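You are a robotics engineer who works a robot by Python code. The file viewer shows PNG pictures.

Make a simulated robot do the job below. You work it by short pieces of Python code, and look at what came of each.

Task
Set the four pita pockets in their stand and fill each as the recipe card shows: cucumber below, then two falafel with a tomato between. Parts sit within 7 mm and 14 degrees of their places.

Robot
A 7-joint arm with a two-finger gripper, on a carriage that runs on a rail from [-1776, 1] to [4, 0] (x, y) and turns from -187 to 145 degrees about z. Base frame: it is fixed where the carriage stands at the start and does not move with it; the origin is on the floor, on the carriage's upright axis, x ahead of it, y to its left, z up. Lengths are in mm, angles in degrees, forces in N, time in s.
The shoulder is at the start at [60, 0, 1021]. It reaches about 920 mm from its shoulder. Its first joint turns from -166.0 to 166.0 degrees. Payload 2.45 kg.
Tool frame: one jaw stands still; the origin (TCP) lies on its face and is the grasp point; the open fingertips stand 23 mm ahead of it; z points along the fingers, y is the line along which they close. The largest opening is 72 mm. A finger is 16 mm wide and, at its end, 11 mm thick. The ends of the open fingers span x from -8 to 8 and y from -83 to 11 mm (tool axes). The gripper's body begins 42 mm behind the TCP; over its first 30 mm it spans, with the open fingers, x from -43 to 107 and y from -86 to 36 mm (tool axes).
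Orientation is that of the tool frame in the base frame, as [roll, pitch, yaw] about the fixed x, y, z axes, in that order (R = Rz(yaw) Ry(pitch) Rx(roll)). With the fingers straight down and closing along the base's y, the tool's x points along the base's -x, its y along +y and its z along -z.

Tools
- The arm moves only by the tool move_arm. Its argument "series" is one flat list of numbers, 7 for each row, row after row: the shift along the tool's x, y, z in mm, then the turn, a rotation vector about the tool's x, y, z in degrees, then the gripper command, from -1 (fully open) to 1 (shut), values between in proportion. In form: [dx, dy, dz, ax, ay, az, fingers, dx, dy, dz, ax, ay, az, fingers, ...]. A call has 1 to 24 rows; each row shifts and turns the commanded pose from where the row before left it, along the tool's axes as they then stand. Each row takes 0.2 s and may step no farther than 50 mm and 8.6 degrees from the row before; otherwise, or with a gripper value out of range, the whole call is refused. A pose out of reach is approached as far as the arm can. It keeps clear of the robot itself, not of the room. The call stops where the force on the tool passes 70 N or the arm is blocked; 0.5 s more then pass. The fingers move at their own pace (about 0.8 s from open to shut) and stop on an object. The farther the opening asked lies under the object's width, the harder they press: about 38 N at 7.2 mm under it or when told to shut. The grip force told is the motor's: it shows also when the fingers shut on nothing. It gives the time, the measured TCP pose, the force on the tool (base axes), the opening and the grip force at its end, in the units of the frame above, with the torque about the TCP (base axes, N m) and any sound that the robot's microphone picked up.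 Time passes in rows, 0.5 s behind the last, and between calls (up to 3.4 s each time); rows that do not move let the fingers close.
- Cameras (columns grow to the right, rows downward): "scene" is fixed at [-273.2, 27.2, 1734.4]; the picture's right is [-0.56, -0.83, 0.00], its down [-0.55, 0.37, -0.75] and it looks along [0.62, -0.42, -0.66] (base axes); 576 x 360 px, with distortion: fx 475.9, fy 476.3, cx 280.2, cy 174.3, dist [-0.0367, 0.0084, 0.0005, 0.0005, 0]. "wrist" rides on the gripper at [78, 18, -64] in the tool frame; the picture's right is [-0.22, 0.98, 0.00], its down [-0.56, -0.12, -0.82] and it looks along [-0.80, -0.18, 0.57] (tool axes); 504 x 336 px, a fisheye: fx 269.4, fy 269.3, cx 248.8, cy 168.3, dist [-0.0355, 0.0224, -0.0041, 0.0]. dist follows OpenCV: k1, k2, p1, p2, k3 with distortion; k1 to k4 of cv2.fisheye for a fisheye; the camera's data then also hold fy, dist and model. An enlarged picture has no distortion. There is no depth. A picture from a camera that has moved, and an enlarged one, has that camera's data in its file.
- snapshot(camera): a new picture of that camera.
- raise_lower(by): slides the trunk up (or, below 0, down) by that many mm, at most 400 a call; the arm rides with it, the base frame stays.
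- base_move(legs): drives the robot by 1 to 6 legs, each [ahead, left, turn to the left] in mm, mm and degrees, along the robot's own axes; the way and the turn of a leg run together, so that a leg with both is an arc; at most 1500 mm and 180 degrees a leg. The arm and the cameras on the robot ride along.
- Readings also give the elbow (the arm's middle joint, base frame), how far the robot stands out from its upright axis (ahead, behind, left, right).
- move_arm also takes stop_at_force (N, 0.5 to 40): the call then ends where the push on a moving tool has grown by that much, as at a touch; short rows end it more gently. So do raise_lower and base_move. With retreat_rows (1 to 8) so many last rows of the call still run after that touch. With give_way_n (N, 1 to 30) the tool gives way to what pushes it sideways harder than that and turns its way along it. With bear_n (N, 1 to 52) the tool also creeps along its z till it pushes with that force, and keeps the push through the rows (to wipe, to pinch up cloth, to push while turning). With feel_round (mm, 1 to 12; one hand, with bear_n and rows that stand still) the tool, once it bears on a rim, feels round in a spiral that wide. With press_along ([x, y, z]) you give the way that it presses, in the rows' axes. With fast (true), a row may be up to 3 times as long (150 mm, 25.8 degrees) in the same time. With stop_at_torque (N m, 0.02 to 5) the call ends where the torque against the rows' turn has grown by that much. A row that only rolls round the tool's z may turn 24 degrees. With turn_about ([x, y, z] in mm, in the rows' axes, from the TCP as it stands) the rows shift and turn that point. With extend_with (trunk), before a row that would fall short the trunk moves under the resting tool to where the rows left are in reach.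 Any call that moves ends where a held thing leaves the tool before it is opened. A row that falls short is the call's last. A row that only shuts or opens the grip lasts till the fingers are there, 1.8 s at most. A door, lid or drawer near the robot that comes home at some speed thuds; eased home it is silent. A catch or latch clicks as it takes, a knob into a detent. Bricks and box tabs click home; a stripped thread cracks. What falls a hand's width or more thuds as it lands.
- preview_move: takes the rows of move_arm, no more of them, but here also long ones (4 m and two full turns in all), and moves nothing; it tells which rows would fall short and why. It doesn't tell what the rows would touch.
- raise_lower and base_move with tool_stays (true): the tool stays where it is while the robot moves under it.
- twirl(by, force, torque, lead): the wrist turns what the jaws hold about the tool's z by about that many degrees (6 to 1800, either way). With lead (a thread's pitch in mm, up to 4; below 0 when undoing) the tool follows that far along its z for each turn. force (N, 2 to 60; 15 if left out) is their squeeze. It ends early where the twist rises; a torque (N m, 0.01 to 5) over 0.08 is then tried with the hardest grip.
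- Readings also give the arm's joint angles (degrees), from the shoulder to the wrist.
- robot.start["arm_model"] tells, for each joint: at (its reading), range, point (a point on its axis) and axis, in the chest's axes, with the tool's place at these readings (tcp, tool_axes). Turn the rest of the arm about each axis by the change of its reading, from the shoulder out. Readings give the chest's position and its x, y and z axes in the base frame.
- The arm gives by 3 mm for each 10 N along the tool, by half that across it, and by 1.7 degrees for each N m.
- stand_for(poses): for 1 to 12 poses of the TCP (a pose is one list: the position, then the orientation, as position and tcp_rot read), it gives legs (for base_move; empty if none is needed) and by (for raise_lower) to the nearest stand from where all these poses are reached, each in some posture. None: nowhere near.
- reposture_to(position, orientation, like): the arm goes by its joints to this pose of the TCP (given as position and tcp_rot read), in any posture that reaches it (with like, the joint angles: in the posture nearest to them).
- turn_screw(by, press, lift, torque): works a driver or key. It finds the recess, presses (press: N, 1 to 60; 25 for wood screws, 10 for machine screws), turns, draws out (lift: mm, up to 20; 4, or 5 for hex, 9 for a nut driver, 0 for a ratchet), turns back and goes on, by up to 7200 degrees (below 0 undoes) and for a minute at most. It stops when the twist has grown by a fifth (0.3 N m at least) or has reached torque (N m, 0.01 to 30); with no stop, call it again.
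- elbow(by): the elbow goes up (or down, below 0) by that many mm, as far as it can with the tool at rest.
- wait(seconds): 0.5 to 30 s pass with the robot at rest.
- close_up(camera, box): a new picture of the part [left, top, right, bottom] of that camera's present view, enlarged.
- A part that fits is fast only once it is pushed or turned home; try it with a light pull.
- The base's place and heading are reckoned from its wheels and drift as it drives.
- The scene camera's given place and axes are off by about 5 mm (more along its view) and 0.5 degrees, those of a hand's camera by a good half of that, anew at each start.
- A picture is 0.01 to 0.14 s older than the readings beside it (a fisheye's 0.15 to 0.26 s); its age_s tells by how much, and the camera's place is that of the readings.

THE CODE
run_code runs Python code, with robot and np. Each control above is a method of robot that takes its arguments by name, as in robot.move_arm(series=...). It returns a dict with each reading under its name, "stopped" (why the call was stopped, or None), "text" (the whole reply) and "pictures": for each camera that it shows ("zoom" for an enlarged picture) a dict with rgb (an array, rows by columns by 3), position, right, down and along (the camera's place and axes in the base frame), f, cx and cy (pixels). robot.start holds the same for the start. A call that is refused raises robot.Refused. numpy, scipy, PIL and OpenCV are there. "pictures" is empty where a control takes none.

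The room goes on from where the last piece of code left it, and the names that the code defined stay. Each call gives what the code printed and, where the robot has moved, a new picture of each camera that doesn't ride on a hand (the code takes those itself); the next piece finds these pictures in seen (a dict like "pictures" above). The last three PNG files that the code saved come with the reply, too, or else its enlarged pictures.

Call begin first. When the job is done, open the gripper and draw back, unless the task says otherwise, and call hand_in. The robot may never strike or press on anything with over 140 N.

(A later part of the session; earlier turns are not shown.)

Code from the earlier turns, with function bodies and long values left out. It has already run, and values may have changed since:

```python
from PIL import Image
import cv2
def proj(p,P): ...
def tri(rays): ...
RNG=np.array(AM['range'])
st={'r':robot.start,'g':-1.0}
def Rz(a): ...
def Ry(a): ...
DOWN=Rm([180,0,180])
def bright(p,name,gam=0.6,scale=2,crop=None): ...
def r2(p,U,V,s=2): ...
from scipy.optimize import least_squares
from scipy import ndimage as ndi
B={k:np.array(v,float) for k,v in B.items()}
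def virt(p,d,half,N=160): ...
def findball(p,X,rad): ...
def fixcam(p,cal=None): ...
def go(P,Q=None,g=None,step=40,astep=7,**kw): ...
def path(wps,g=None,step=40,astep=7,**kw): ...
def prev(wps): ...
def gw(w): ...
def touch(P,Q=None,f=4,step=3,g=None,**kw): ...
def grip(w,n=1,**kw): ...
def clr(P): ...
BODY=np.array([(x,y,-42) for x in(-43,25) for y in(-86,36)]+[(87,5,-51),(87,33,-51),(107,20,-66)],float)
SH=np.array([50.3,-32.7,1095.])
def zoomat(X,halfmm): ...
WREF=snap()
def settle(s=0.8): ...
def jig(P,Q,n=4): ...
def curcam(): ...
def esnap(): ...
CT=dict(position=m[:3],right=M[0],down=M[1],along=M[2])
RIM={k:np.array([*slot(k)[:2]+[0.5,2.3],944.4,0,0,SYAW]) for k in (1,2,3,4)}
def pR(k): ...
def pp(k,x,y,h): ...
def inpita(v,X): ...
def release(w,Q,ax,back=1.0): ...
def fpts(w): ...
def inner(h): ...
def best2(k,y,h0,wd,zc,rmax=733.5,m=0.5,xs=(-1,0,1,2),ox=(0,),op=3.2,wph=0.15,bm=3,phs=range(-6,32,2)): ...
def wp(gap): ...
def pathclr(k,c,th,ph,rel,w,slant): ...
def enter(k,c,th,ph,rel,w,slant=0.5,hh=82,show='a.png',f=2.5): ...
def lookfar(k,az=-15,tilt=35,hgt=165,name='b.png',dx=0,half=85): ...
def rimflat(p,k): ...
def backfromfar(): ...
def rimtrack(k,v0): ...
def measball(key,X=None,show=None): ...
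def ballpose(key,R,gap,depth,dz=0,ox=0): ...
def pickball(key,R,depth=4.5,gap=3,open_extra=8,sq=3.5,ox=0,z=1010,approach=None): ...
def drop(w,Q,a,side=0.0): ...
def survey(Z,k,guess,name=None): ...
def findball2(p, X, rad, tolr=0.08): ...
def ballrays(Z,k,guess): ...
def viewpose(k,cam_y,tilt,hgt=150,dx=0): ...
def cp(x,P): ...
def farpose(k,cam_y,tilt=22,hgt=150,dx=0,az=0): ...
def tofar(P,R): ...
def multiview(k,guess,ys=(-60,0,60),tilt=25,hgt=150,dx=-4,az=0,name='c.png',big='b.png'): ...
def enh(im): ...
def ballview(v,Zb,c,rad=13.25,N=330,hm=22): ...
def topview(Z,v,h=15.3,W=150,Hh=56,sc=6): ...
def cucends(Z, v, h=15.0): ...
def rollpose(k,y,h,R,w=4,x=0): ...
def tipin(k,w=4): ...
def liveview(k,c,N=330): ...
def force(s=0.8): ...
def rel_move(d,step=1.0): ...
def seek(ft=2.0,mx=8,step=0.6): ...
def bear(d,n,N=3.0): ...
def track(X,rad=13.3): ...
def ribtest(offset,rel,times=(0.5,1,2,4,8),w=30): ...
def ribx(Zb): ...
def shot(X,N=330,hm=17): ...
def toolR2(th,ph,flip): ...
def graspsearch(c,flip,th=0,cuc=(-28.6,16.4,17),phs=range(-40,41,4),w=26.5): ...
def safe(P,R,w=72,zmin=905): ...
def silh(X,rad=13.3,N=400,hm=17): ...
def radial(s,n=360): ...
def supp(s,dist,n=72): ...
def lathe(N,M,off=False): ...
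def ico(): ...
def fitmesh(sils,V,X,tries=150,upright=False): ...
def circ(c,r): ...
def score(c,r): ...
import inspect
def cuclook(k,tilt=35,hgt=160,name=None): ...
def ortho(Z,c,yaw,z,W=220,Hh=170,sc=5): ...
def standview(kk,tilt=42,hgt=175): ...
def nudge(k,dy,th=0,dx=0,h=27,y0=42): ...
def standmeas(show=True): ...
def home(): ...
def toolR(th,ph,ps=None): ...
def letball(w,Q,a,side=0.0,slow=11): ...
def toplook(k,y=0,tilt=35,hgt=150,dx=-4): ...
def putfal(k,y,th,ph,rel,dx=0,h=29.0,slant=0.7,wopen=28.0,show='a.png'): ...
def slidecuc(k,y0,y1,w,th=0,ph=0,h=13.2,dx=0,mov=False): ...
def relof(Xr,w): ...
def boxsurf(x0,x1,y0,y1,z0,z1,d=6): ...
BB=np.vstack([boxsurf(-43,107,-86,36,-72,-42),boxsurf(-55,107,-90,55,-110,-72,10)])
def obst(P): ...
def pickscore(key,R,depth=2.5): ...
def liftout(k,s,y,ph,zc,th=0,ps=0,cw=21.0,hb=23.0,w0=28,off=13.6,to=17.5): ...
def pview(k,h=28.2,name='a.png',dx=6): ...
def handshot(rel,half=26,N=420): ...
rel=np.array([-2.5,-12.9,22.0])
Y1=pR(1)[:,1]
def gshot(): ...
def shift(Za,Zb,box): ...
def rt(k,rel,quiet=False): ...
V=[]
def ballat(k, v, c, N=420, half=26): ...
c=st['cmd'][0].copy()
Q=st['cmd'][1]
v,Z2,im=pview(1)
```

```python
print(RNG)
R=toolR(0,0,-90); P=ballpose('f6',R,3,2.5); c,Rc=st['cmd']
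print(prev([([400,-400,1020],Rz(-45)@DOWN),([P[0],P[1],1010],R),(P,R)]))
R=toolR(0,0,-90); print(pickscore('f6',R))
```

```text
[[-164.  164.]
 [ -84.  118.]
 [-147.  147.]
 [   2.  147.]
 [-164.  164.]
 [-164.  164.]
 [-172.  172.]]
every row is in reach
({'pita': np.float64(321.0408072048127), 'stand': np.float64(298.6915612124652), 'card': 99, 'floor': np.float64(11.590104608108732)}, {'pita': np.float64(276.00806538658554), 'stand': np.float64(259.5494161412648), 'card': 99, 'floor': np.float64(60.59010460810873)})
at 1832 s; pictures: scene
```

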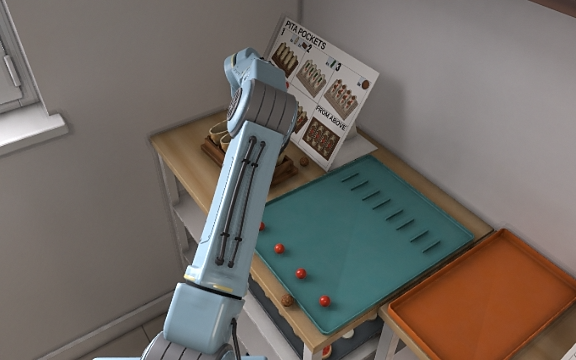

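```python
R=toolR(0,0,-90); P=ballpose('f6',R,3.5,3.5)
path([([400,-400,1020],Rz(-45)@DOWN),([P[0],P[1],1010],R),(P+[0,0,45],R)],g=gw(36),step=30,quiet=True); settle(0.5); jig(P+[0,0,28],R,4)
Xz,Xr,q=measball('f6',show='b.png'); print(Xz,Xr,q,st['r']['joint angles'])
bright(esnap(),'a.png',0.6)
```

```text
[ 191.2 -303.   873.6] [ 191.3 -302.9  873.8] 1.0 [30.4, 30.4, 4.8, 143.0, -23.6, 8.2, 50.1]
at 1842 s; pictures: scene, b.png, a.png
```

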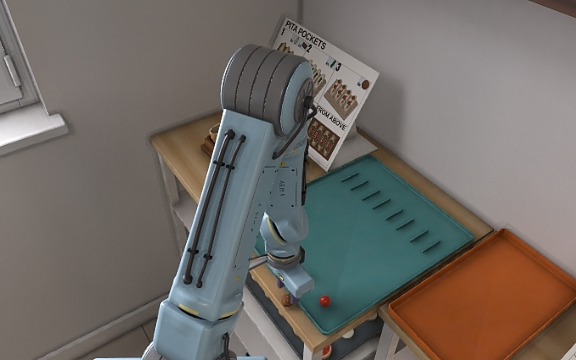

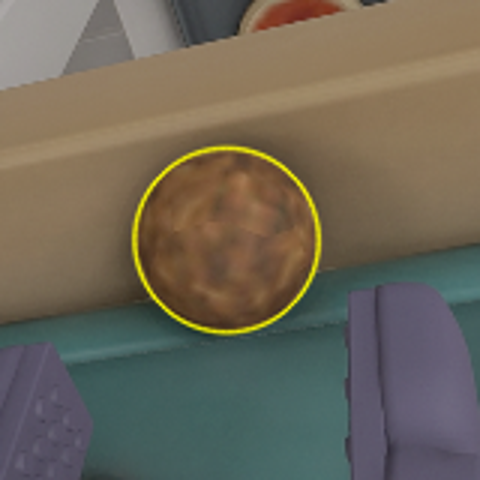

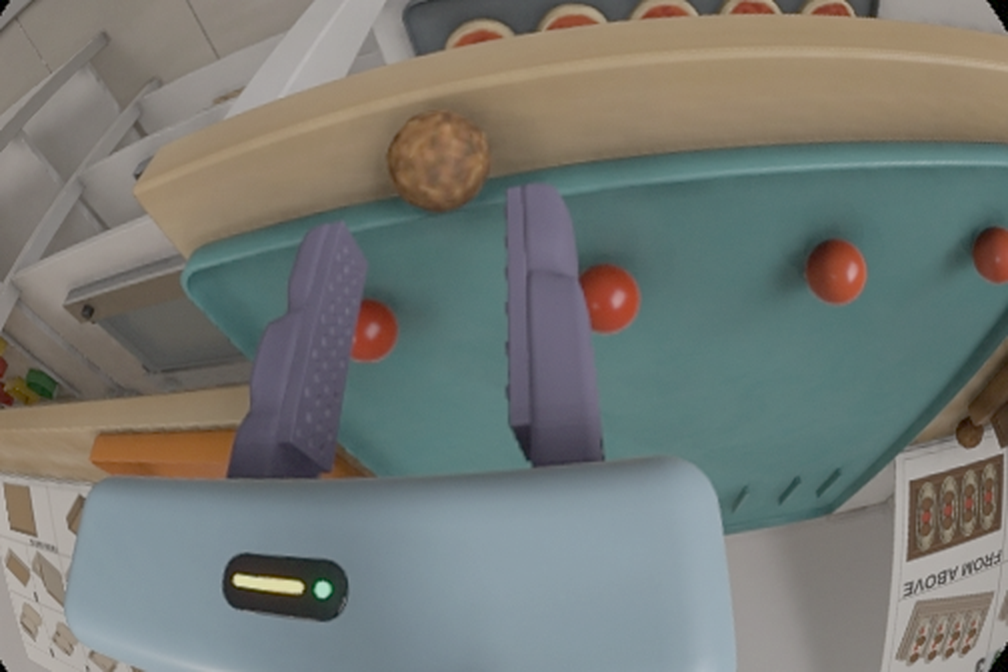

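```python
B['f6']=Xz
P=ballpose('f6',R,3.5,3.5); r=touch(P,R,f=3.5,step=3,quiet=True); assert not r['stopped']
go(ballpose('f6',R,0.6,3.5),R,step=2,quiet=True)
r=grip(21.8,3); assert r['width']>22.8
go(st['cmd'][0]+[0,0,8],R,step=3,quiet=True); go(st['cmd'][0]+[0,0,40],R,step=15,quiet=True); settle(0.5)
go([300,-500,935],R,step=25,quiet=True); r=settle(); print(r['width'])
p,Rr=st['cmd']; X0=p+Rr@np.array([0,-13,19.5]); Z=zoomat(X0,36); D,ar,q,vis=findball(Z,X0,13.3)
o=Rr.T@(Z['position']-p); d=Rr.T@D; print(o+d*13.3/np.sin(np.arctan(ar)),o+d*(0-o[0])/d[0],q); Image.fromarray(vis).resize((480,480)).save('b.png')
```

```text
cmd [ 205.1 -303.   893.1] read [206.2, -302.8, 892.9] F [0.1, -0.7, -0.2] M [-0.01, 0.03, -0.01] w 24.7 gf 15.0 q4 143.5
24.7
[  0.3 -13.1  19.5] [  0.  -13.2  19.8] 0.8611111111111112
at 1852 s; pictures: scene, b.png
```

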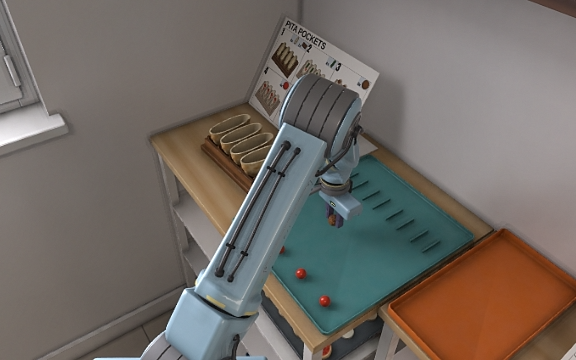

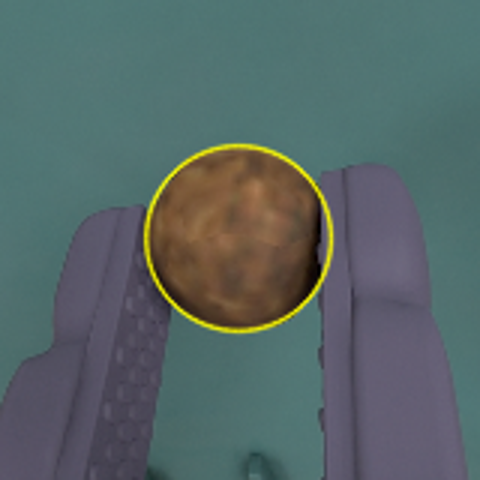

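```python
rel=np.array([0,-12.9,19.7])
def ballpix(box,ref=None):
    Z=robot.close_up(camera='wrist',box=[float(b) for b in box]); t=Z.get('time'); im=Z['pictures']['zoom']['rgb'].astype(float)
    m=ndi.gaussian_filter(im[...,0]-im[...,2],1.5); m=np.clip((m-4)/6,0,1); lab,n=ndi.label(m>0.5); s=ndi.sum(m>0.5,lab,range(1,n+1)); M=ndi.binary_fill_holes(lab==1+np.argmax(s))
    cy,cx=ndi.center_of_mass(M); rr=np.sqrt(M.sum()/np.pi); return t,np.array([cx,cy])/rr*13.2,rr,im
def hbox(rel,half=22):
    p,R=st['cmd']; X=p+R@np.array(rel); W=fixcam(dict(WREF,**curcam())); u,v=proj(W,X)[0]; h=half/np.linalg.norm(X-W['position'])*269
    return [u-h,v-h,u+h,v+h]
def series(box,dts,ref):
    ims=[]
    for dt in dts:
        if dt: r=robot.wait(seconds=dt)
        t,c,rr,im=ballpix(box); print(t,np.round((c*rr-ref[1]*ref[2])/ref[2],2),round(rr,1)); ims.append(im)
    return ims
R2=R@Ry(8); T=np.array([300,-500,877.8]); go(T+[0,0,6]-R2@rel,R2,step=8,quiet=True); go(T+[0,0,1.8]-R2@rel,R2,step=2,quiet=True); seek(0.9,5,0.4)
box=hbox(rel); ref=ballpix(box); print(ref[:3],st['r']['time'])
r=grip(31,1,quiet=True); print(r['time'],r['width'])
ims=series(box,[0,0,0,0,0.5,1,2,4,8],ref)
Image.fromarray(np.hstack([(255*(i/255)**0.6).astype(np.uint8) for i in (ref[3],ims[0],ims[-1])])).save('a.png')
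```

```text
seek 3.2 [-0.1  0.1  1.2]
(None, array([23.4, 24.5]), np.float64(142.36371403238368)) 1863.7
1864.2 30.7
None [-1.3 -2.1] 147.8
None [-1.3 -2.1] 147.8
None [-1.3 -2.1] 147.8
None [-1.3 -2.1] 147.9
None [-0.9 -1.5] 145.9
None [-0.9 -1.6] 146.1
None [-0.9 -1.6] 146.1
None [-0.9 -1.7] 146.3
None [-0.9 -1.7] 146.3
at 1880 s; pictures: scene, a.png
```

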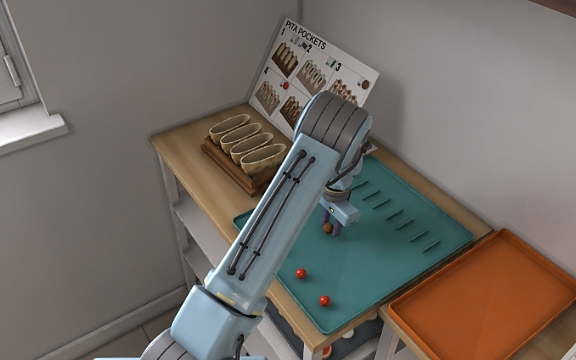

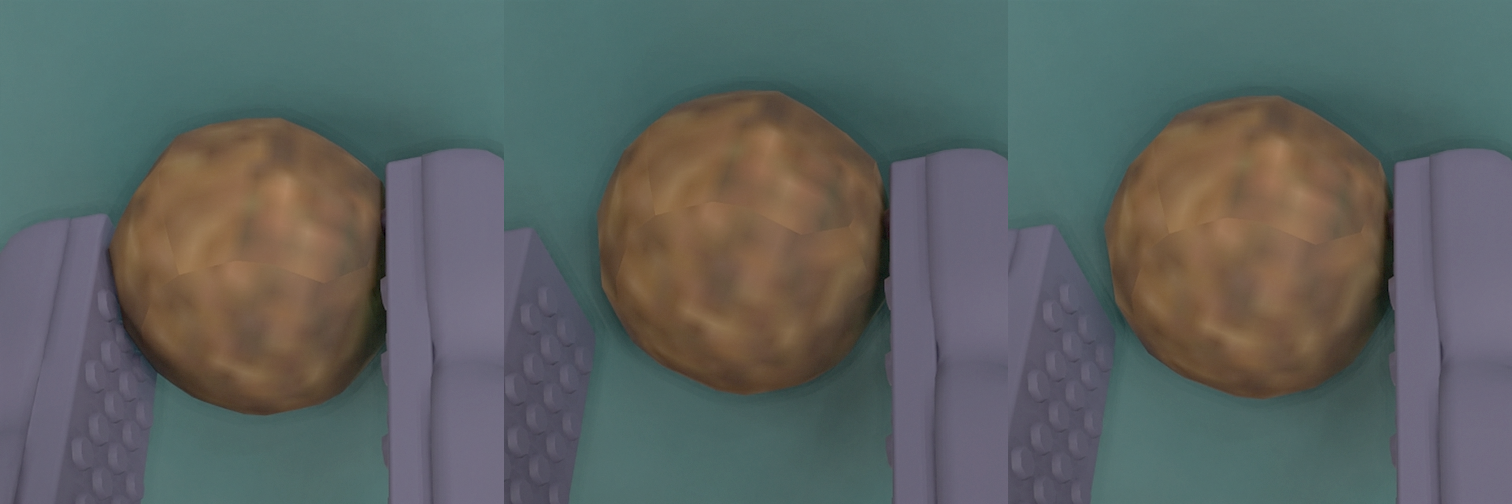

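```python
c,Rc=st['cmd']; go(c+Rc[:,1]*1.5+[0,0,4],Rc,step=2,quiet=True); go(c+Rc[:,1]*1.5+[0,0,30],Rc,step=8,quiet=True); settle(0.8)
B['f6']=np.array([300,-498,877.7]); Xz,Xr,q=measball('f6'); print(Xz,Xr,q); B['f6']=Xz
def fitball(Zb,X,rad,N=260,hm=21,tom=False):
    o=np.array(Zb['position']); dist=np.linalg.norm(X-o); im,(d,a,b,half,N)=virt(Zb,X-o,hm/dist,N)
    f=ndi.gaussian_filter(np.log(im.astype(float)+3),(1.3,1.3,0)); F=f[...,0]-f[...,1]; L=f.mean(2)
    R0=(N-1)/2*rad/hm*1.003; th=np.linspace(0,2*np.pi,120,endpoint=False); c,s=np.cos(th),np.sin(th)
    gx,gy=np.gradient(F,axis=1),np.gradient(F,axis=0)
    cc=np.arange(N/2-44,N/2+45,1.5); CX,CY=np.meshgrid(cc,cc)
    xs=np.clip(np.round(CX[...,None]+R0*c).astype(int),0,N-1); ys=np.clip(np.round(CY[...,None]+R0*s).astype(int),0,N-1)
    Gs=-(ndi.gaussian_filter(gx,1.5)[ys,xs]*c+ndi.gaussian_filter(gy,1.5)[ys,xs]*s); sc=np.sqrt(np.clip(Gs,0,0.03)).mean(-1)-0.5*np.sqrt(np.clip(-Gs,0,0.03)).mean(-1)
    i=np.unravel_index(sc.argmax(),sc.shape); cx,cy,R=CX[i],CY[i],R0
    for win in (8,5):
        rr=R+np.arange(-win,win+.01,0.25); xs=cx+rr*c[:,None]; ys=cy+rr*s[:,None]
        g=lambda A: ndi.uniform_filter1d(ndi.gaussian_filter1d(ndi.map_coordinates(A,[ys,xs],order=1,mode='nearest'),3,axis=1,order=1,mode='nearest'),3,axis=0,mode='wrap')*4
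        S=np.clip(-g(F),0,None)+0.25*np.abs(g(L)); j=S.argmax(1); px=xs[np.arange(120),j]; py=ys[np.arange(120),j]
        res=least_squares(lambda v:np.append(np.hypot(px-v[0],py-v[1])-v[2],3*(v[2]-R0)),[cx,cy,R],loss='cauchy',f_scale=2.0); cx,cy,R=res.x
    k=2*half/(N-1); D=d+(cx*k-half)*a+(cy*k-half)*b
    vis=(255*np.clip(im/max(np.percentile(im,92),1),0,1)**0.6).astype(np.uint8)
    for x_,y_ in zip(px,py): vis[int(np.clip(round(y_),0,N-1)),int(np.clip(round(x_),0,N-1))]=(0,255,255)
    for t in th[::5]: cv2.circle(vis,(int(round(cx+R*np.cos(t))),int(round(cy+R*np.sin(t)))),1,(255,255,0),-1)
    return D/np.linalg.norm(D),R*k*dist,vis
def meas3(k,guess,ys=(-60,0,60),tilt=30,hgt=150,dx=2,az=0):
    rays=[[] for g in guess]; V=[]; vs=[]
    for cy in ys:
        P,R=farpose(k,cy,tilt,hgt,dx,az); tofar(P,R); robot.wait(seconds=0.3)
        Z=zoomat(pp(k,0,0,55),95); v,n,e=rimflat(Z,k); vs.append(v); Rk=Rz(v[5])
        for i,(key,y,h) in enumerate(guess):
            X=v[:3]+Rk@np.array([0,y,h-64.]); Zb=zoomat(X,30); D,rr,vi=fitball(Zb,X,13.2 if key=='f' else 11.45)
            rays[i].append((inpita(v,Zb['position']),Rk.T@D)); V.append(vi)
    out=[]
    for i,g in enumerate(guess):
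        X,e=tri(rays[i]); o,d=rays[i][len(ys)//2]; X0=o+d*(g[2]-o[2])/d[2]
        print('pita',k,g[0],'tri',X,e,'| mid view',X0[:2]); out.append(X)
    v=np.mean(vs,0); print('  rim',v); RIM[k][[0,1,5]]=v[[0,1,5]]+[1.2,-0.3,0.2]
    return out,V
go([400,-470,1030],Rz(-90)@DOWN,g=-1,quiet=True); go([500,-450,1040],Rz(-130)@DOWN,quiet=True); go([540,-450,1040],Rz(-170)@Ry(20)@DOWN,quiet=True)
VV=[]
for k in (1,2,3):
    out,V=meas3(k,[('f',32.3,23.2),('f',-32.3,23.2)]); VV.append(np.hstack(V))
Image.fromarray(np.vstack(VV)).save('a.png')
```

```text
[ 299.7 -496.9  877.7] [ 299.6 -496.9  877.7] 0.9861111111111112
Traceback (most recent call last):
  File "code159", line 39, in <module>
    out,V=meas3(k,[('f',32.3,23.2),('f',-32.3,23.2)]); VV.append(np.hstack(V))
          ~~~~~^^^^^^^^^^^^^^^^^^^^^^^^^^^^^^^^^^^^^^
  File "code159", line 25, in meas3
    P,R=farpose(k,cy,tilt,hgt,dx,az); tofar(P,R); robot.wait(seconds=0.3)
                                                  ~~~~~~~~~~^^^^^^^^^^^^^
Refused: 0.3 is not a number from 0.5 to 30
at 1889 s; pictures: scene, 2910_zoom.png
```

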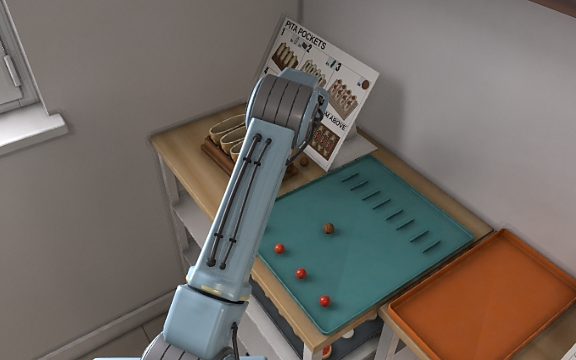

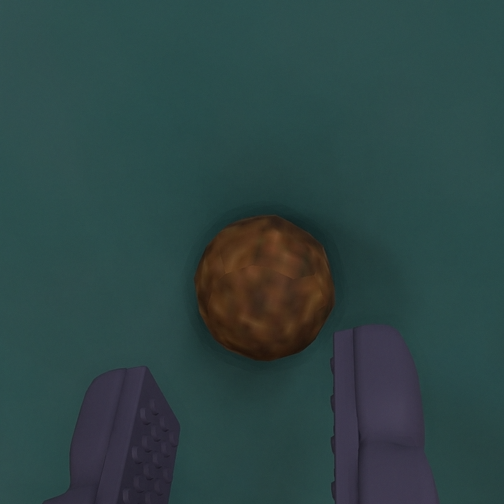

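```python
exec(inspect.getsource(meas3).replace('seconds=0.3','seconds=0.5'))
VV=[]
for k in (1,2,3):
    out,V=meas3(k,[('f',32.3,23.2),('f',-32.3,23.2)]); VV.append(np.hstack(V))
Image.fromarray(np.vstack(VV)).save('a.png')
```

```text
pita 1 f tri [ 0.2 31.8 23. ] [1.5, 0.6, 0.9] | mid view [-0.4 31.9]
pita 1 f tri [ -0.8 -35.7  15.7] [1.0, 1.5, 0.7] | mid view [ -0. -33.]
  rim [ 555.6 -474.9  946.1   -0.    -0.    -1.8]
pita 2 f tri [-0.8 32.7 24.3] [0.0, 0.3, 0.2] | mid view [-0.6 33. ]
pita 2 f tri [  0.2 -32.9  22.7] [0.8, 0.5, 0.7] | mid view [  0.1 -33.3]
  rim [ 610.1 -473.6  945.8    0.    -0.     3.7]
pita 3 f tri [ 0.  32.9 23.9] [0.5, 1.1, 0.7] | mid view [ 1.  33.6]
pita 3 f tri [ -0.1 -31.9  24.5] [0.6, 0.2, 0.6] | mid view [ -0.1 -31.8]
  rim [ 665.2 -472.6  946.     0.    -0.     4.7]
at 1905 s; pictures: scene, a.png
```

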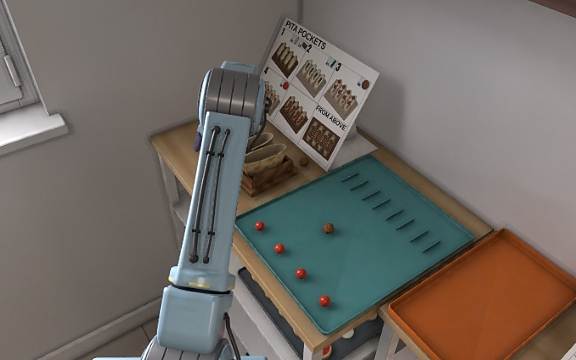

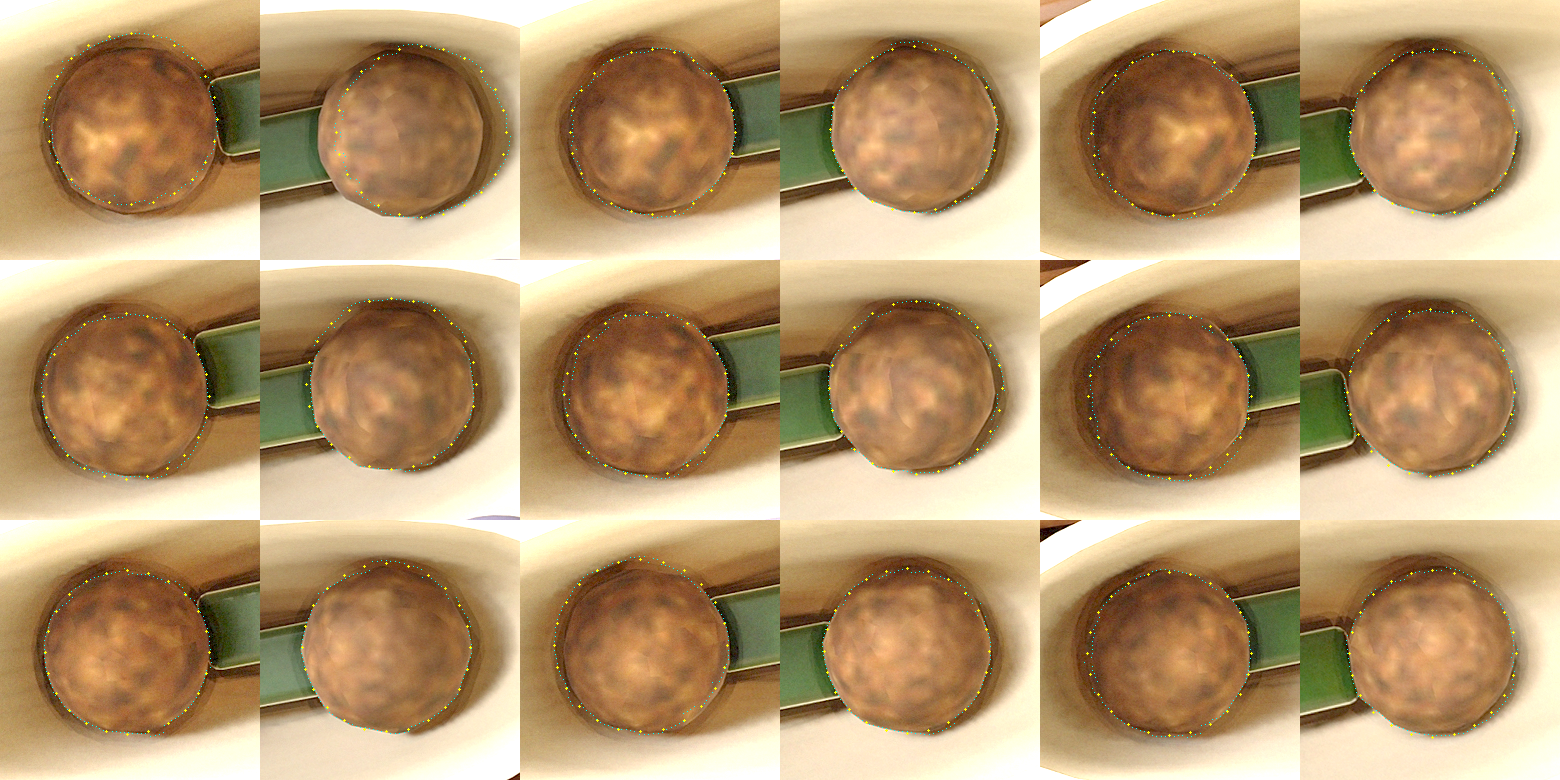

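```python
backfromfar()
def best3(k,y,h0,wd,zc,phs,op=4.5,m=0.5,xs=(-1,0,1,2),oxs=(0,),rmax=733,ths=range(0,28)):
    out=[]; F=fpts(wd+op); Rk=pR(k); o=pp(k,0,0,0)
    for th in ths:
      for ph in phs:
        R=toolR(th,ph); FR=F@R.T; Rw=Rk@R
        for dx in xs:
          for ox in oxs:
            t0=np.array([dx,y,h0])-R@np.array([ox,-wd/2,zc])
            if np.linalg.norm(o+Rk@t0+[0,0,15]-181.6*Rw[:,2]-SH)>rmax: continue
            for dh in np.arange(0,30,0.5):
                if clr(FR+t0+[0,0,dh]).min()>=m:
                    ob=obst(BB@Rw.T+o+Rk@(t0+[0,0,dh]))['pita']
                    if ob>=3: out.append((dh+0.03*th+0.03*abs(ph)+0.4*abs(dx)+0.3*abs(ox),dh,th,ph,dx,ox,round(ob,1))); break
      if len(out)>60: break
    out.sort(); return out[:4]
RIM[4][3:5]=0
for y,phs in ((-27,range(12,26,2)),(25,range(-2,10,2))):
    print(y,best3(4,y,29,26.4,23,phs,xs=(0,1,2),oxs=(0,2),ths=range(8,20)))
```

```text
-27 [(np.float64(17.52), np.float64(16.5), 10, 24, 0, 0, np.float64(3.0)), (np.float64(18.990000000000002), np.float64(18.0), 13, 20, 0, 0, np.float64(3.1)), (np.float64(19.52), np.float64(18.5), 12, 22, 0, 0, np.float64(3.4)), (np.float64(19.549999999999997), np.float64(18.5), 11, 24, 0, 0, np.float64(3.2))]
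25 [(np.float64(8.469999999999999), np.float64(6.5), 13, 6, 2, 2, np.float64(6.5)), (np.float64(8.94), np.float64(7.0), 16, 2, 2, 2, np.float64(4.0)), (np.float64(9.47), np.float64(7.5), 15, 4, 2, 2, np.float64(5.0)), (np.float64(9.5), np.float64(7.5), 12, 8, 2, 2, np.float64(7.9))]
at 1912 s; pictures: scene
```

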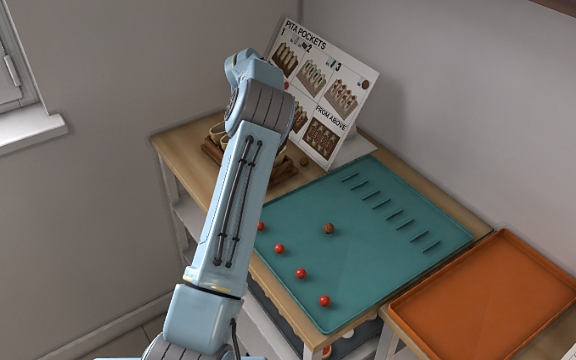

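```python
print(BODY)
cr=np.array([-0.22,0.98,0]);cd=np.array([-0.56,-0.12,-0.82]);ca=np.array([-0.8,-0.18,0.57])
cb=boxsurf(-16,16,-17,17,-26,3,5); CAMB=np.array([78,18,-64.])+cb[:,:1]*cr+cb[:,1:2]*cd+cb[:,2:]*ca; print(CAMB.min(0),CAMB.max(0))
BB0=BB; BB=np.vstack([boxsurf(-43,36,-86,36,-110,-42),CAMB,boxsurf(30,100,0,36,-110,-72,8)])
for y,phs in ((-27,range(12,26,2)),(25,range(-2,10,2))):
    for o_ in best3(4,y,29,26.4,23,phs,xs=(-1,0,1,2),oxs=(0,2),ths=range(8,20)): print(y,np.round(o_,1))
```

```text
[[-43. -86. -42.]
 [-43.  36. -42.]
 [ 25. -86. -42.]
 [ 25.  36. -42.]
 [ 87.   5. -51.]
 [ 87.  33. -51.]
 [107.  20. -66.]]
[ 62.6  -0.3 -92.8] [111.8  40.4 -48.4]
-27 [ 7.4  6.  11.  22.  -1.   0.   3.4]
-27 [ 7.5  6.5 13.  20.   0.   0.   3.1]
-27 [ 7.5  6.5 10.  24.   0.   0.   3.1]
-27 [ 7.9  6.5 13.  20.  -1.   0.   3.1]
25 [ 8.5  6.5 13.   6.   2.   2.  18.6]
25 [ 9.5  7.5 15.   4.   2.   2.  17.5]
25 [ 9.5  7.5 12.   8.   2.   2.  20.1]
25 [10.   8.  14.   6.   2.   2.  18.4]
at 1912 s; pictures: none, as the robot has not moved
```

```python
Xr,vis=pickball('f6',DOWN,depth=1.0,sq=4.5); Image.fromarray(vis).resize((480,480)).save('b.png')
rel=relof(Xr,st['r']['width']); print(rel); assert 19<rel[2]<24.5 and st['r']['width']>22.8
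go([560,-450,1030],pR(4)@toolR(8,12),step=30,quiet=True)
r,Q,a,F,c=putfal(4,-27,11.3,22,rel,dx=-0.5,h=35.8,show='a.png',slant=0.7)
bright(esnap(),'c.png',0.5)
```

```text
f6 [ 300.9 -498.4  877.7] [ 301.  -498.5  877.6] q 0.99 moved [ 1.3 -1.5  0. ]
cmd [ 300.9 -484.7  899.7] read [300.8, -486.2, 898.5] F [-0.3, -0.1, -0.1] M [0.01, 0.01, -0.02] w 24.7 gf 14.4 q4 103.2
in hand [ -0.1 -12.9  22.8] [  0.  -12.9  22.6] q 0.85 w 24.7
[ -0.1 -12.8  22.2]
clear [ 4.3  4.5  4.8  5.3  6.6  7.4 13.6]
rim 4 [ 722.7 -469.8  946.6   -0.5    0.4    5.2] 155 0.12 moved [ 0.6 -0.2  0.8]
cmd [ 718.3 -477.3  933.8] read [717.3, -476.9, 933.2] F [0.8, 0.0, 0.8] M [0.01, -0.01, -0.03] w 24.7 gf 15.3 q4 18.0
[-0.4 -0.2 -0.2] [ -0.4 -26.9  35.7] w 24.7
at 1945 s; pictures: scene, b.png, a.png, c.png
```

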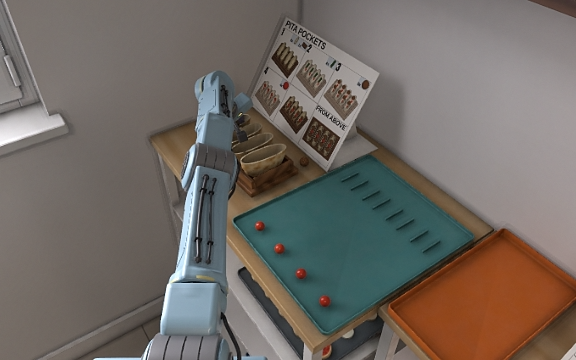

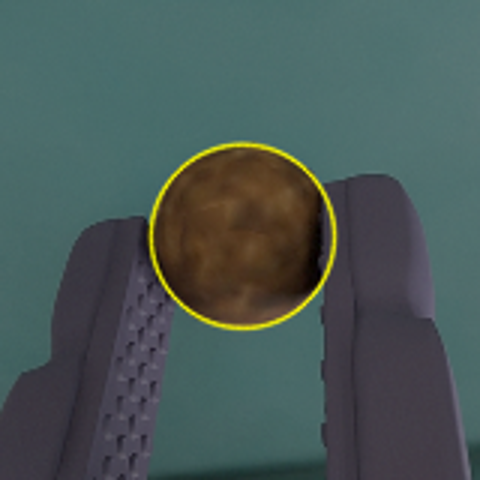

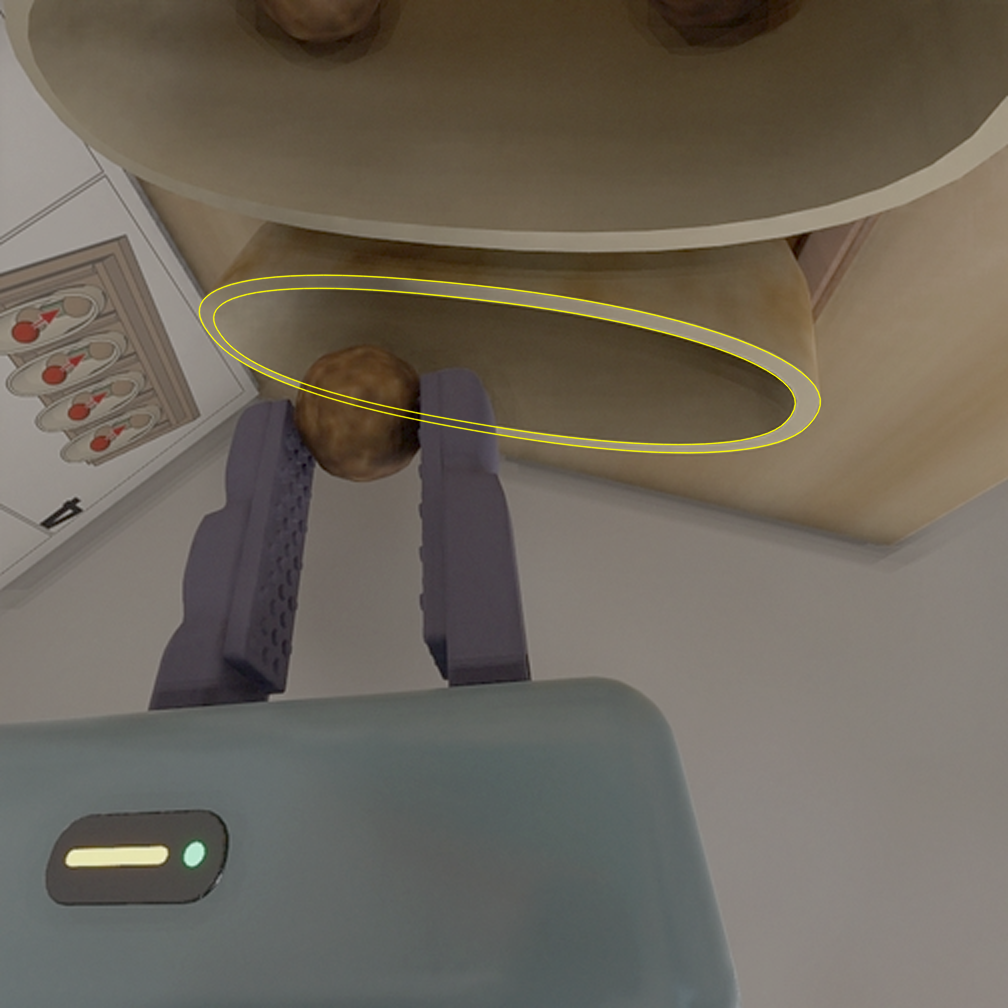

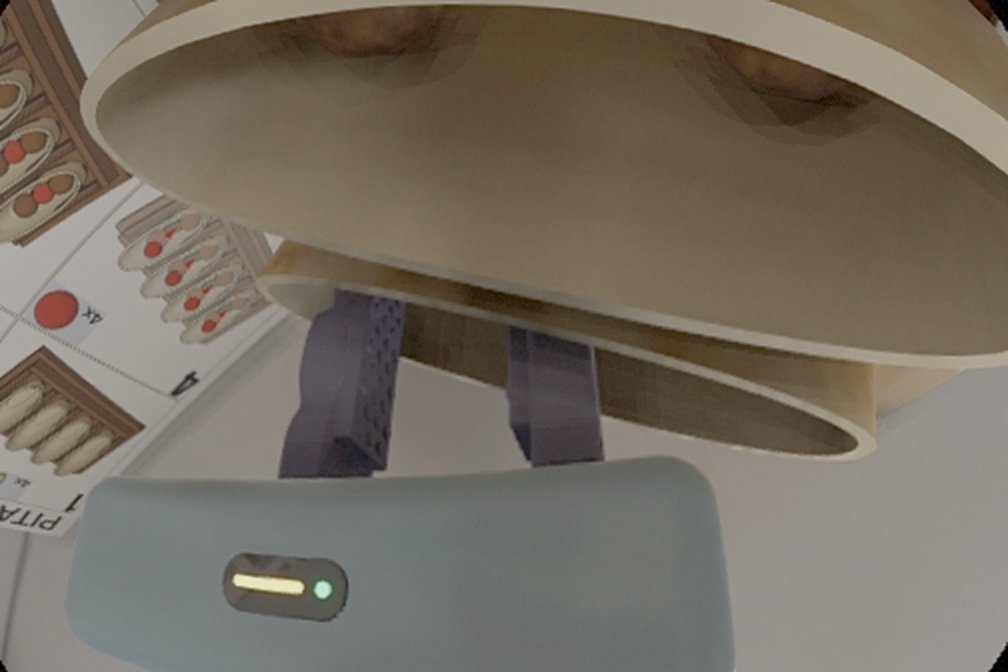

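```python
letball(28.4,Q,a,slow=4)
def farview(k,cy=0,tilt=33,hgt=155,dx=2,az=0,h=23.2,name='a.png'):
    P,R=farpose(k,cy,tilt,hgt,dx,az); assert safe(P,R,zmin=962); tofar(P,R); robot.wait(seconds=0.5)
    Z=zoomat(pp(k,0,0,55),95); v,n,e=rimflat(Z,k); print(k,'rim',v,n,round(e,2),'cam',inpita(v,Z['position']))
    Z2=zoomat(pp(k,0,0,22),62); im=topview(Z2,v,h=h,W=120,sc=8)
    for x in (-10,-5,0,5,10): cv2.line(im,(0,int((28-x)*8)),(20 if x else 40,int((28-x)*8)),(0,0,255),1)
    if name: Image.fromarray(im).save(name)
    return v,Z2,im
go([600,-450,1035],pR(4)@toolR(8,8),quiet=True)
v,Z2,im=farview(4,tilt=35,hgt=160,dx=0,az=-15); print(cucends(Z2,v))
```

```text
4 rim [ 723.2 -472.3  946.7   -0.    -0.     3.3] 177 0.22 cam [  0.5   6.  223.1]
[-21.2  21. ]
at 1960 s; pictures: scene, a.png
```

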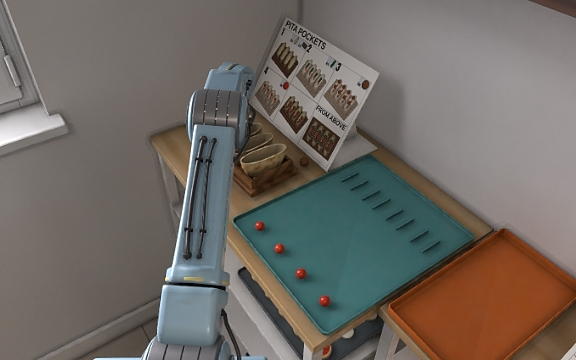

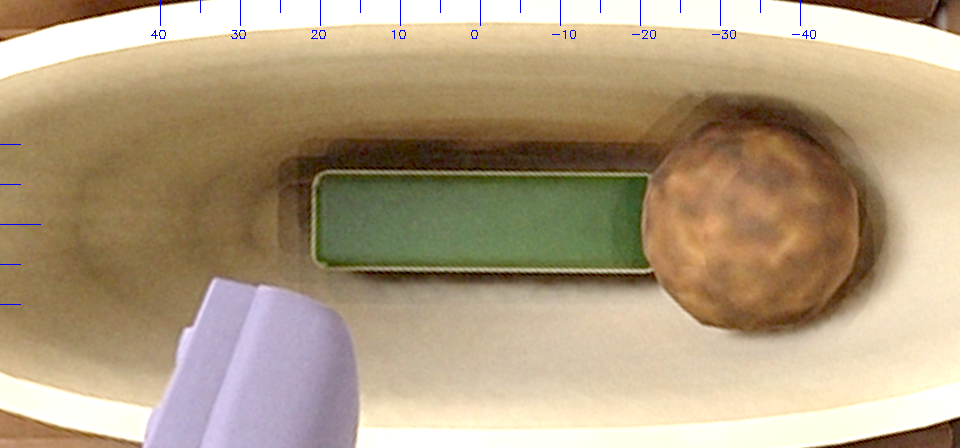

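```python
RIM[4][[0,1,5]]=[723.2,-472.0,3.5]
backfromfar()
CV=[]
for cam,R in (([470,-560,1060],toolR(0,10,-30)),([560,-520,1080],toolR(0,15,-90))):
    P=np.array(cam)-R@CT['position']; ob=obst(np.vstack([BB0,fpts(72)])@R.T+P); print(P,ob); assert min(ob.values())>25
    go(P,R,g=-1,quiet=True); settle(0.5); jig(P,R,2); CV.append(zoomat([530,-650,900],110))
for Z,nm in zip(CV,('a.png','b.png')): bright(Z,nm,0.6)
```

```text
[ 529.1 -624.5 1005. ] {'pita': np.float64(68.61862239464588), 'stand': np.float64(92.76874374769092), 'card': np.float64(15.637167052534538), 'floor': np.float64(120.80679300247186)}
Traceback (most recent call last):
  File "code165", line 5, in <module>
    P=np.array(cam)-R@CT['position']; ob=obst(np.vstack([BB0,fpts(72)])@R.T+P); print(P,ob); assert min(ob.values())>25
                                                                                                    ^^^^^^^^^^^^^^^^^^^
AssertionError
at 1967 s; pictures: scene
```

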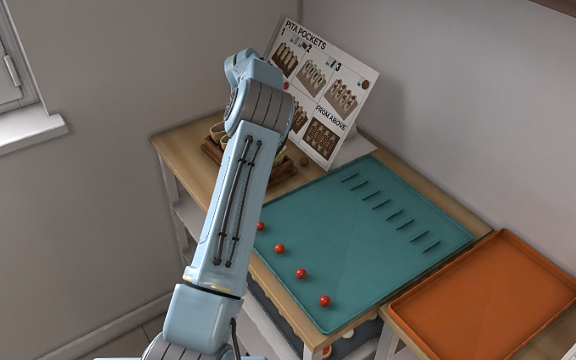

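```python
CV=[]
for cam,R in (([450,-520,1060],toolR(0,12,-40)),([570,-510,1080],toolR(0,18,-90))):
    P=np.array(cam)-R@CT['position']; ob=obst(np.vstack([BB0,fpts(72)])@R.T+P); print(P,ob); assert min(ob.values())>30
    go(P,R,g=-1,quiet=True); settle(0.5); jig(P,R,2); CV.append(zoomat([530,-650,900],110))
for Z,nm in zip(CV,('a.png','b.png')): bright(Z,nm,0.6)
```

```text
[ 498.9 -595.7 1009.2] {'pita': np.float64(63.193614938437435), 'stand': np.float64(83.07587485420645), 'card': np.float64(49.349543544140985), 'floor': np.float64(123.7606042804473)}
[ 552.8 -604.6 1042. ] {'pita': np.float64(91.91484834809563), 'stand': np.float64(116.55055432704292), 'card': np.float64(100.2555036419133), 'floor': np.float64(158.12564499269024)}
at 1978 s; pictures: scene, a.png, b.png
```

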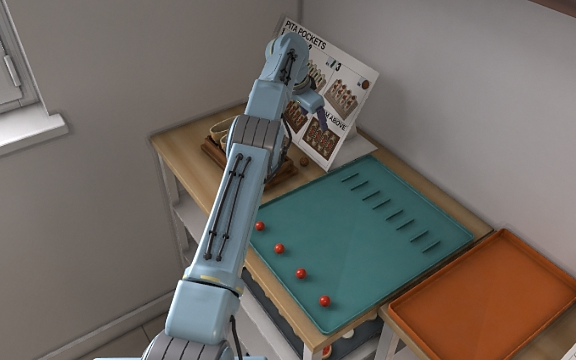

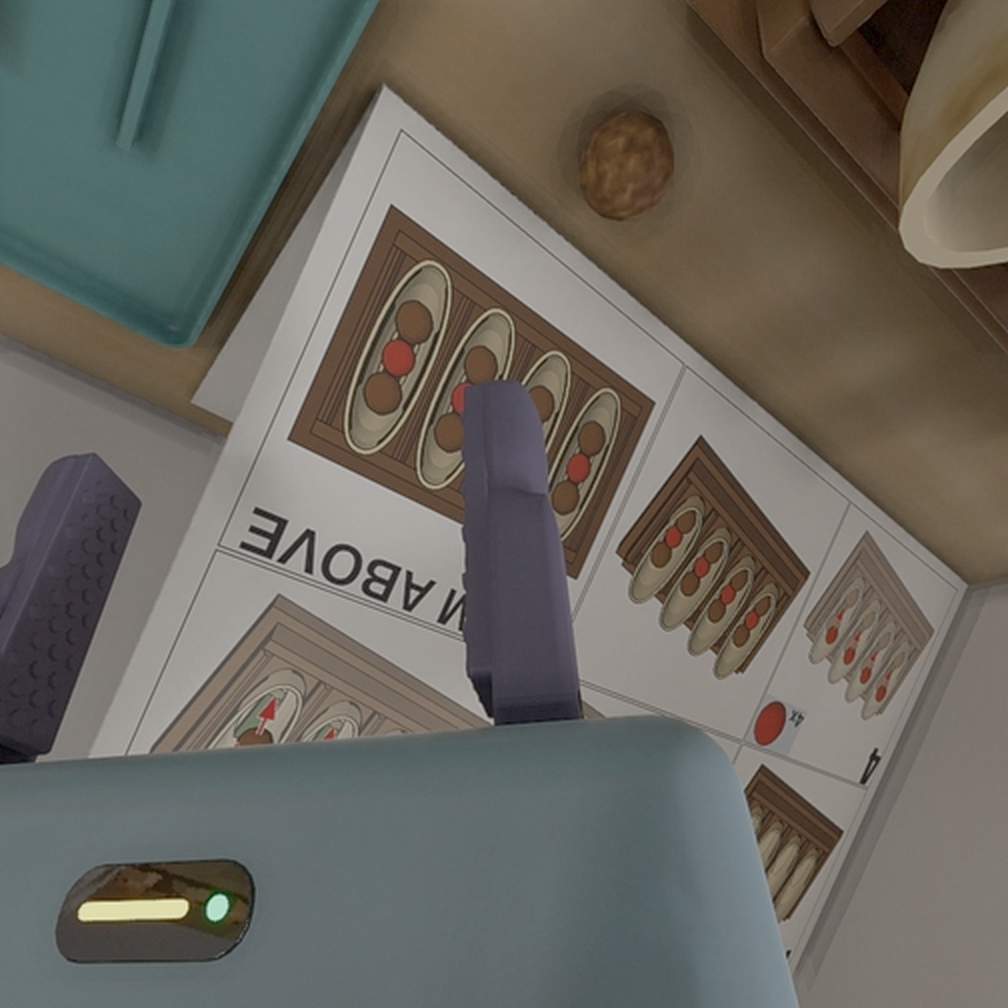

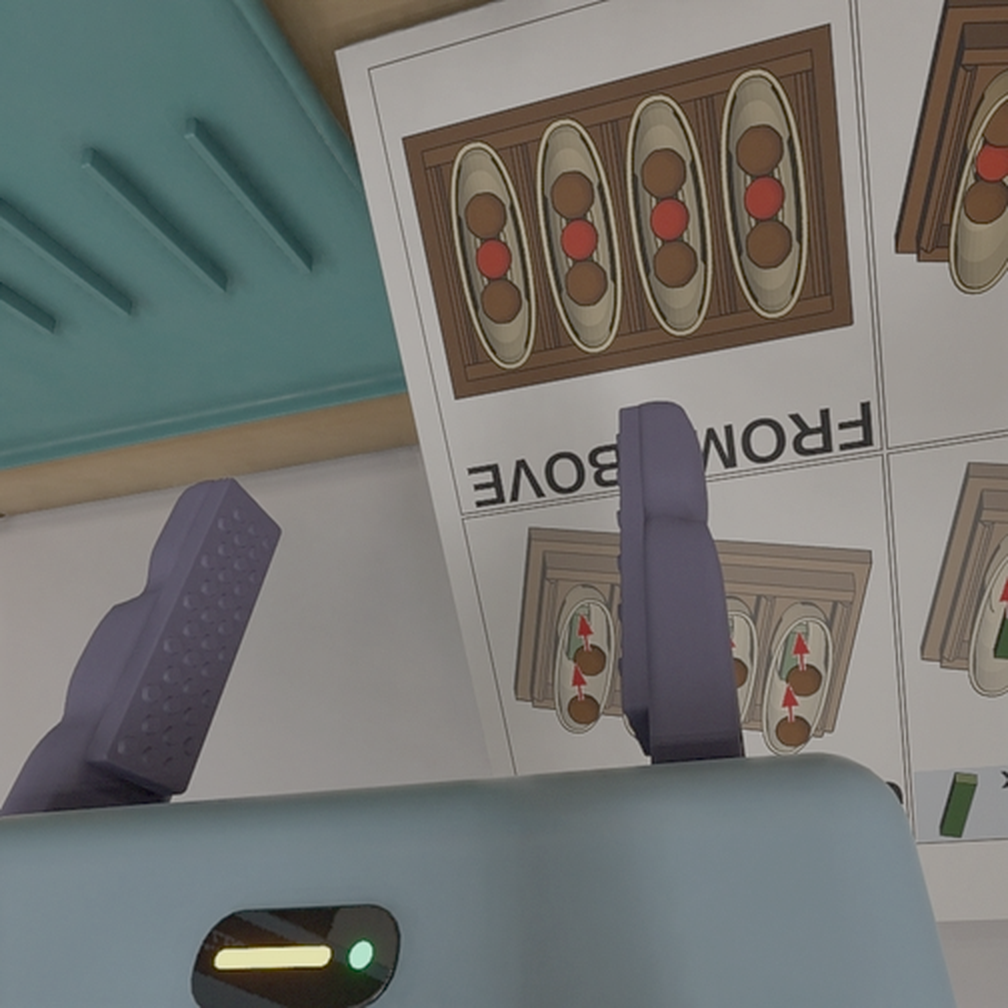

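```python
prs=[((385,85),(336,49)),((391,206),(403,137)),((288,440),(456,399)),((656,403),(829,25)),((218,548),(463,516)),((577,579),(853,324))]
CP=[]
for p1,p2 in prs:
    X,e=tri([r2(CV[0],*p1),r2(CV[1],*p2)]); print(X,e); CP.append(X)
CP=np.array(CP); cm=CP.mean(0); cn=np.linalg.svd(CP-cm)[2][2]; cn*=np.sign(cn[1]); print(cm,cn,(CP-cm)@cn, 'ball to card',(B['f3']-cm)@cn)
src=inspect.getsource(obst).replace("((P[m,1]+640+(P[m,2]-860)/1.7)*0.862)","((P[m]-CM)@CN)"); CM,CN=cm.copy(),cn.copy(); exec(src)
def pickscore(key,R,depth=1.0):
    P=ballpose(key,R,3,depth); f=obst(fpts(35)@R.T+P); b=obst(BB@R.T+P); return f,b
res=[]
for ps in range(-120,31,15):
    for th in range(-10,36,5):
        for ph in range(-20,21,5):
            R=toolR(th,ph,ps); f,b=pickscore('f3',R)
            s=min(min(b.values()),2*min(f['pita'],f['stand'],f['card']),4*f['floor'],16)-0.06*np.hypot(th,ph)-0.01*abs(ps)
            res.append((s,ps,th,ph,f,b))
res.sort(key=lambda t:-t[0])
for s,ps,th,ph,f,b in res[:8]: print(round(s,1),ps,th,ph,{k:round(float(v),1) for k,v in f.items()},{k:round(float(v),1) for k,v in b.items()})
```

```text
[ 474.7 -631.5  866.9] [0.2, 0.2]
[ 489.6 -644.4  890. ] [0.4, 0.4]
[ 490.1 -681.3  954.6] [0.1, 0.1]
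[ 609.9 -643.6  889.9] [0.1, 0.1]
[ 484.7 -699.6  986.4] [0.2, 0.2]
[ 610.4 -680.5  954. ] [0.1, 0.1]
[ 526.6 -663.5  923.7] [-0.   0.9  0.5] [-0.1  0.   0.1  0.1 -0.  -0.1] ball to card 31.974451503388384
9.9 -105 15 -5 {'pita': 36.7, 'stand': 19.8, 'card': 21.3, 'floor': 4.7} {'pita': 11.9, 'stand': 26.1, 'card': 12.0, 'floor': 39.0}
9.8 -90 5 -10 {'pita': 40.5, 'stand': 26.0, 'card': 23.5, 'floor': 8.5} {'pita': 12.4, 'stand': 33.7, 'card': 11.4, 'floor': 46.4}
9.0 -90 0 -10 {'pita': 40.8, 'stand': 26.4, 'card': 24.0, 'floor': 10.7} {'pita': 10.5, 'stand': 34.7, 'card': 12.9, 'floor': 68.6}
8.5 -120 15 0 {'pita': 33.6, 'stand': 13.5, 'card': 17.6, 'floor': 4.9} {'pita': 14.2, 'stand': 20.4, 'card': 10.6, 'floor': 41.6}
8.4 -120 10 0 {'pita': 33.7, 'stand': 13.4, 'card': 16.9, 'floor': 7.2} {'pita': 10.9, 'stand': 20.7, 'card': 10.2, 'floor': 47.6}
8.0 -120 20 0 {'pita': 33.5, 'stand': 13.8, 'card': 18.3, 'floor': 2.6} {'pita': 13.9, 'stand': 20.5, 'card': 10.8, 'floor': 35.5}
7.9 -105 10 -5 {'pita': 36.9, 'stand': 19.9, 'card': 20.6, 'floor': 7.2} {'pita': 9.6, 'stand': 26.4, 'card': 11.1, 'floor': 45.8}
7.4 -90 10 -10 {'pita': 40.3, 'stand': 25.6, 'card': 22.8, 'floor': 6.2} {'pita': 13.3, 'stand': 33.0, 'card': 9.1, 'floor': 39.7}
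at 1978 s; pictures: none, as the robot has not moved
```

```python
R=toolR(5,-10,-90); P=ballpose('f3',R,3,1.0,ox=1.5)
print([round(min(obst(np.vstack([BB,fpts(35)])@R.T+P-R[:,2]*d)[k_] for k_ in('pita','card','stand')),1) for d in (0,10,26,46,80)])
go([545,-590,1040],toolR(3,0,-90),g=gw(35),quiet=True)
Xr,vis=pickball('f3',R,depth=1.0,sq=4.5,ox=1.5,z=1020); Image.fromarray(vis).resize((480,480)).save('b.png')
```

```text
[np.float64(10.0), np.float64(13.3), np.float64(18.7), np.float64(25.5), np.float64(36.9)]
!! chest axes: [[0.8383, -0.5453, -0.0002], [0.5453, 0.8383, 0.0], [0.0001, -0.0001, 1.0]]
Traceback (most recent call last):
  File "code168", line 4, in <module>
    Xr,vis=pickball('f3',R,depth=1.0,sq=4.5,ox=1.5,z=1020); Image.fromarray(vis).resize((480,480)).save('b.png')
           ~~~~~~~~^^^^^^^^^^^^^^^^^^^^^^^^^^^^^^^^^^^^^^^
  File "code79", line 24, in pickball
    t=prev(wps+[(H-ax*26,R)]); assert 'every row' in t,t
                                      ^^^^^^^^^^^^^^^^
AssertionError: would fall short: row 2, 3, 4 (row 2: the arm is stretched; short by 23.0 mm and 22.0 degrees; no clear posture reaches the last pose from here; it does with the tool turned by [-21.0, -21.0, -6.0] degrees about the base axes; with extend_with the robot looks for a place from which the rows are in reach)
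at 1979 s; pictures: scene
```

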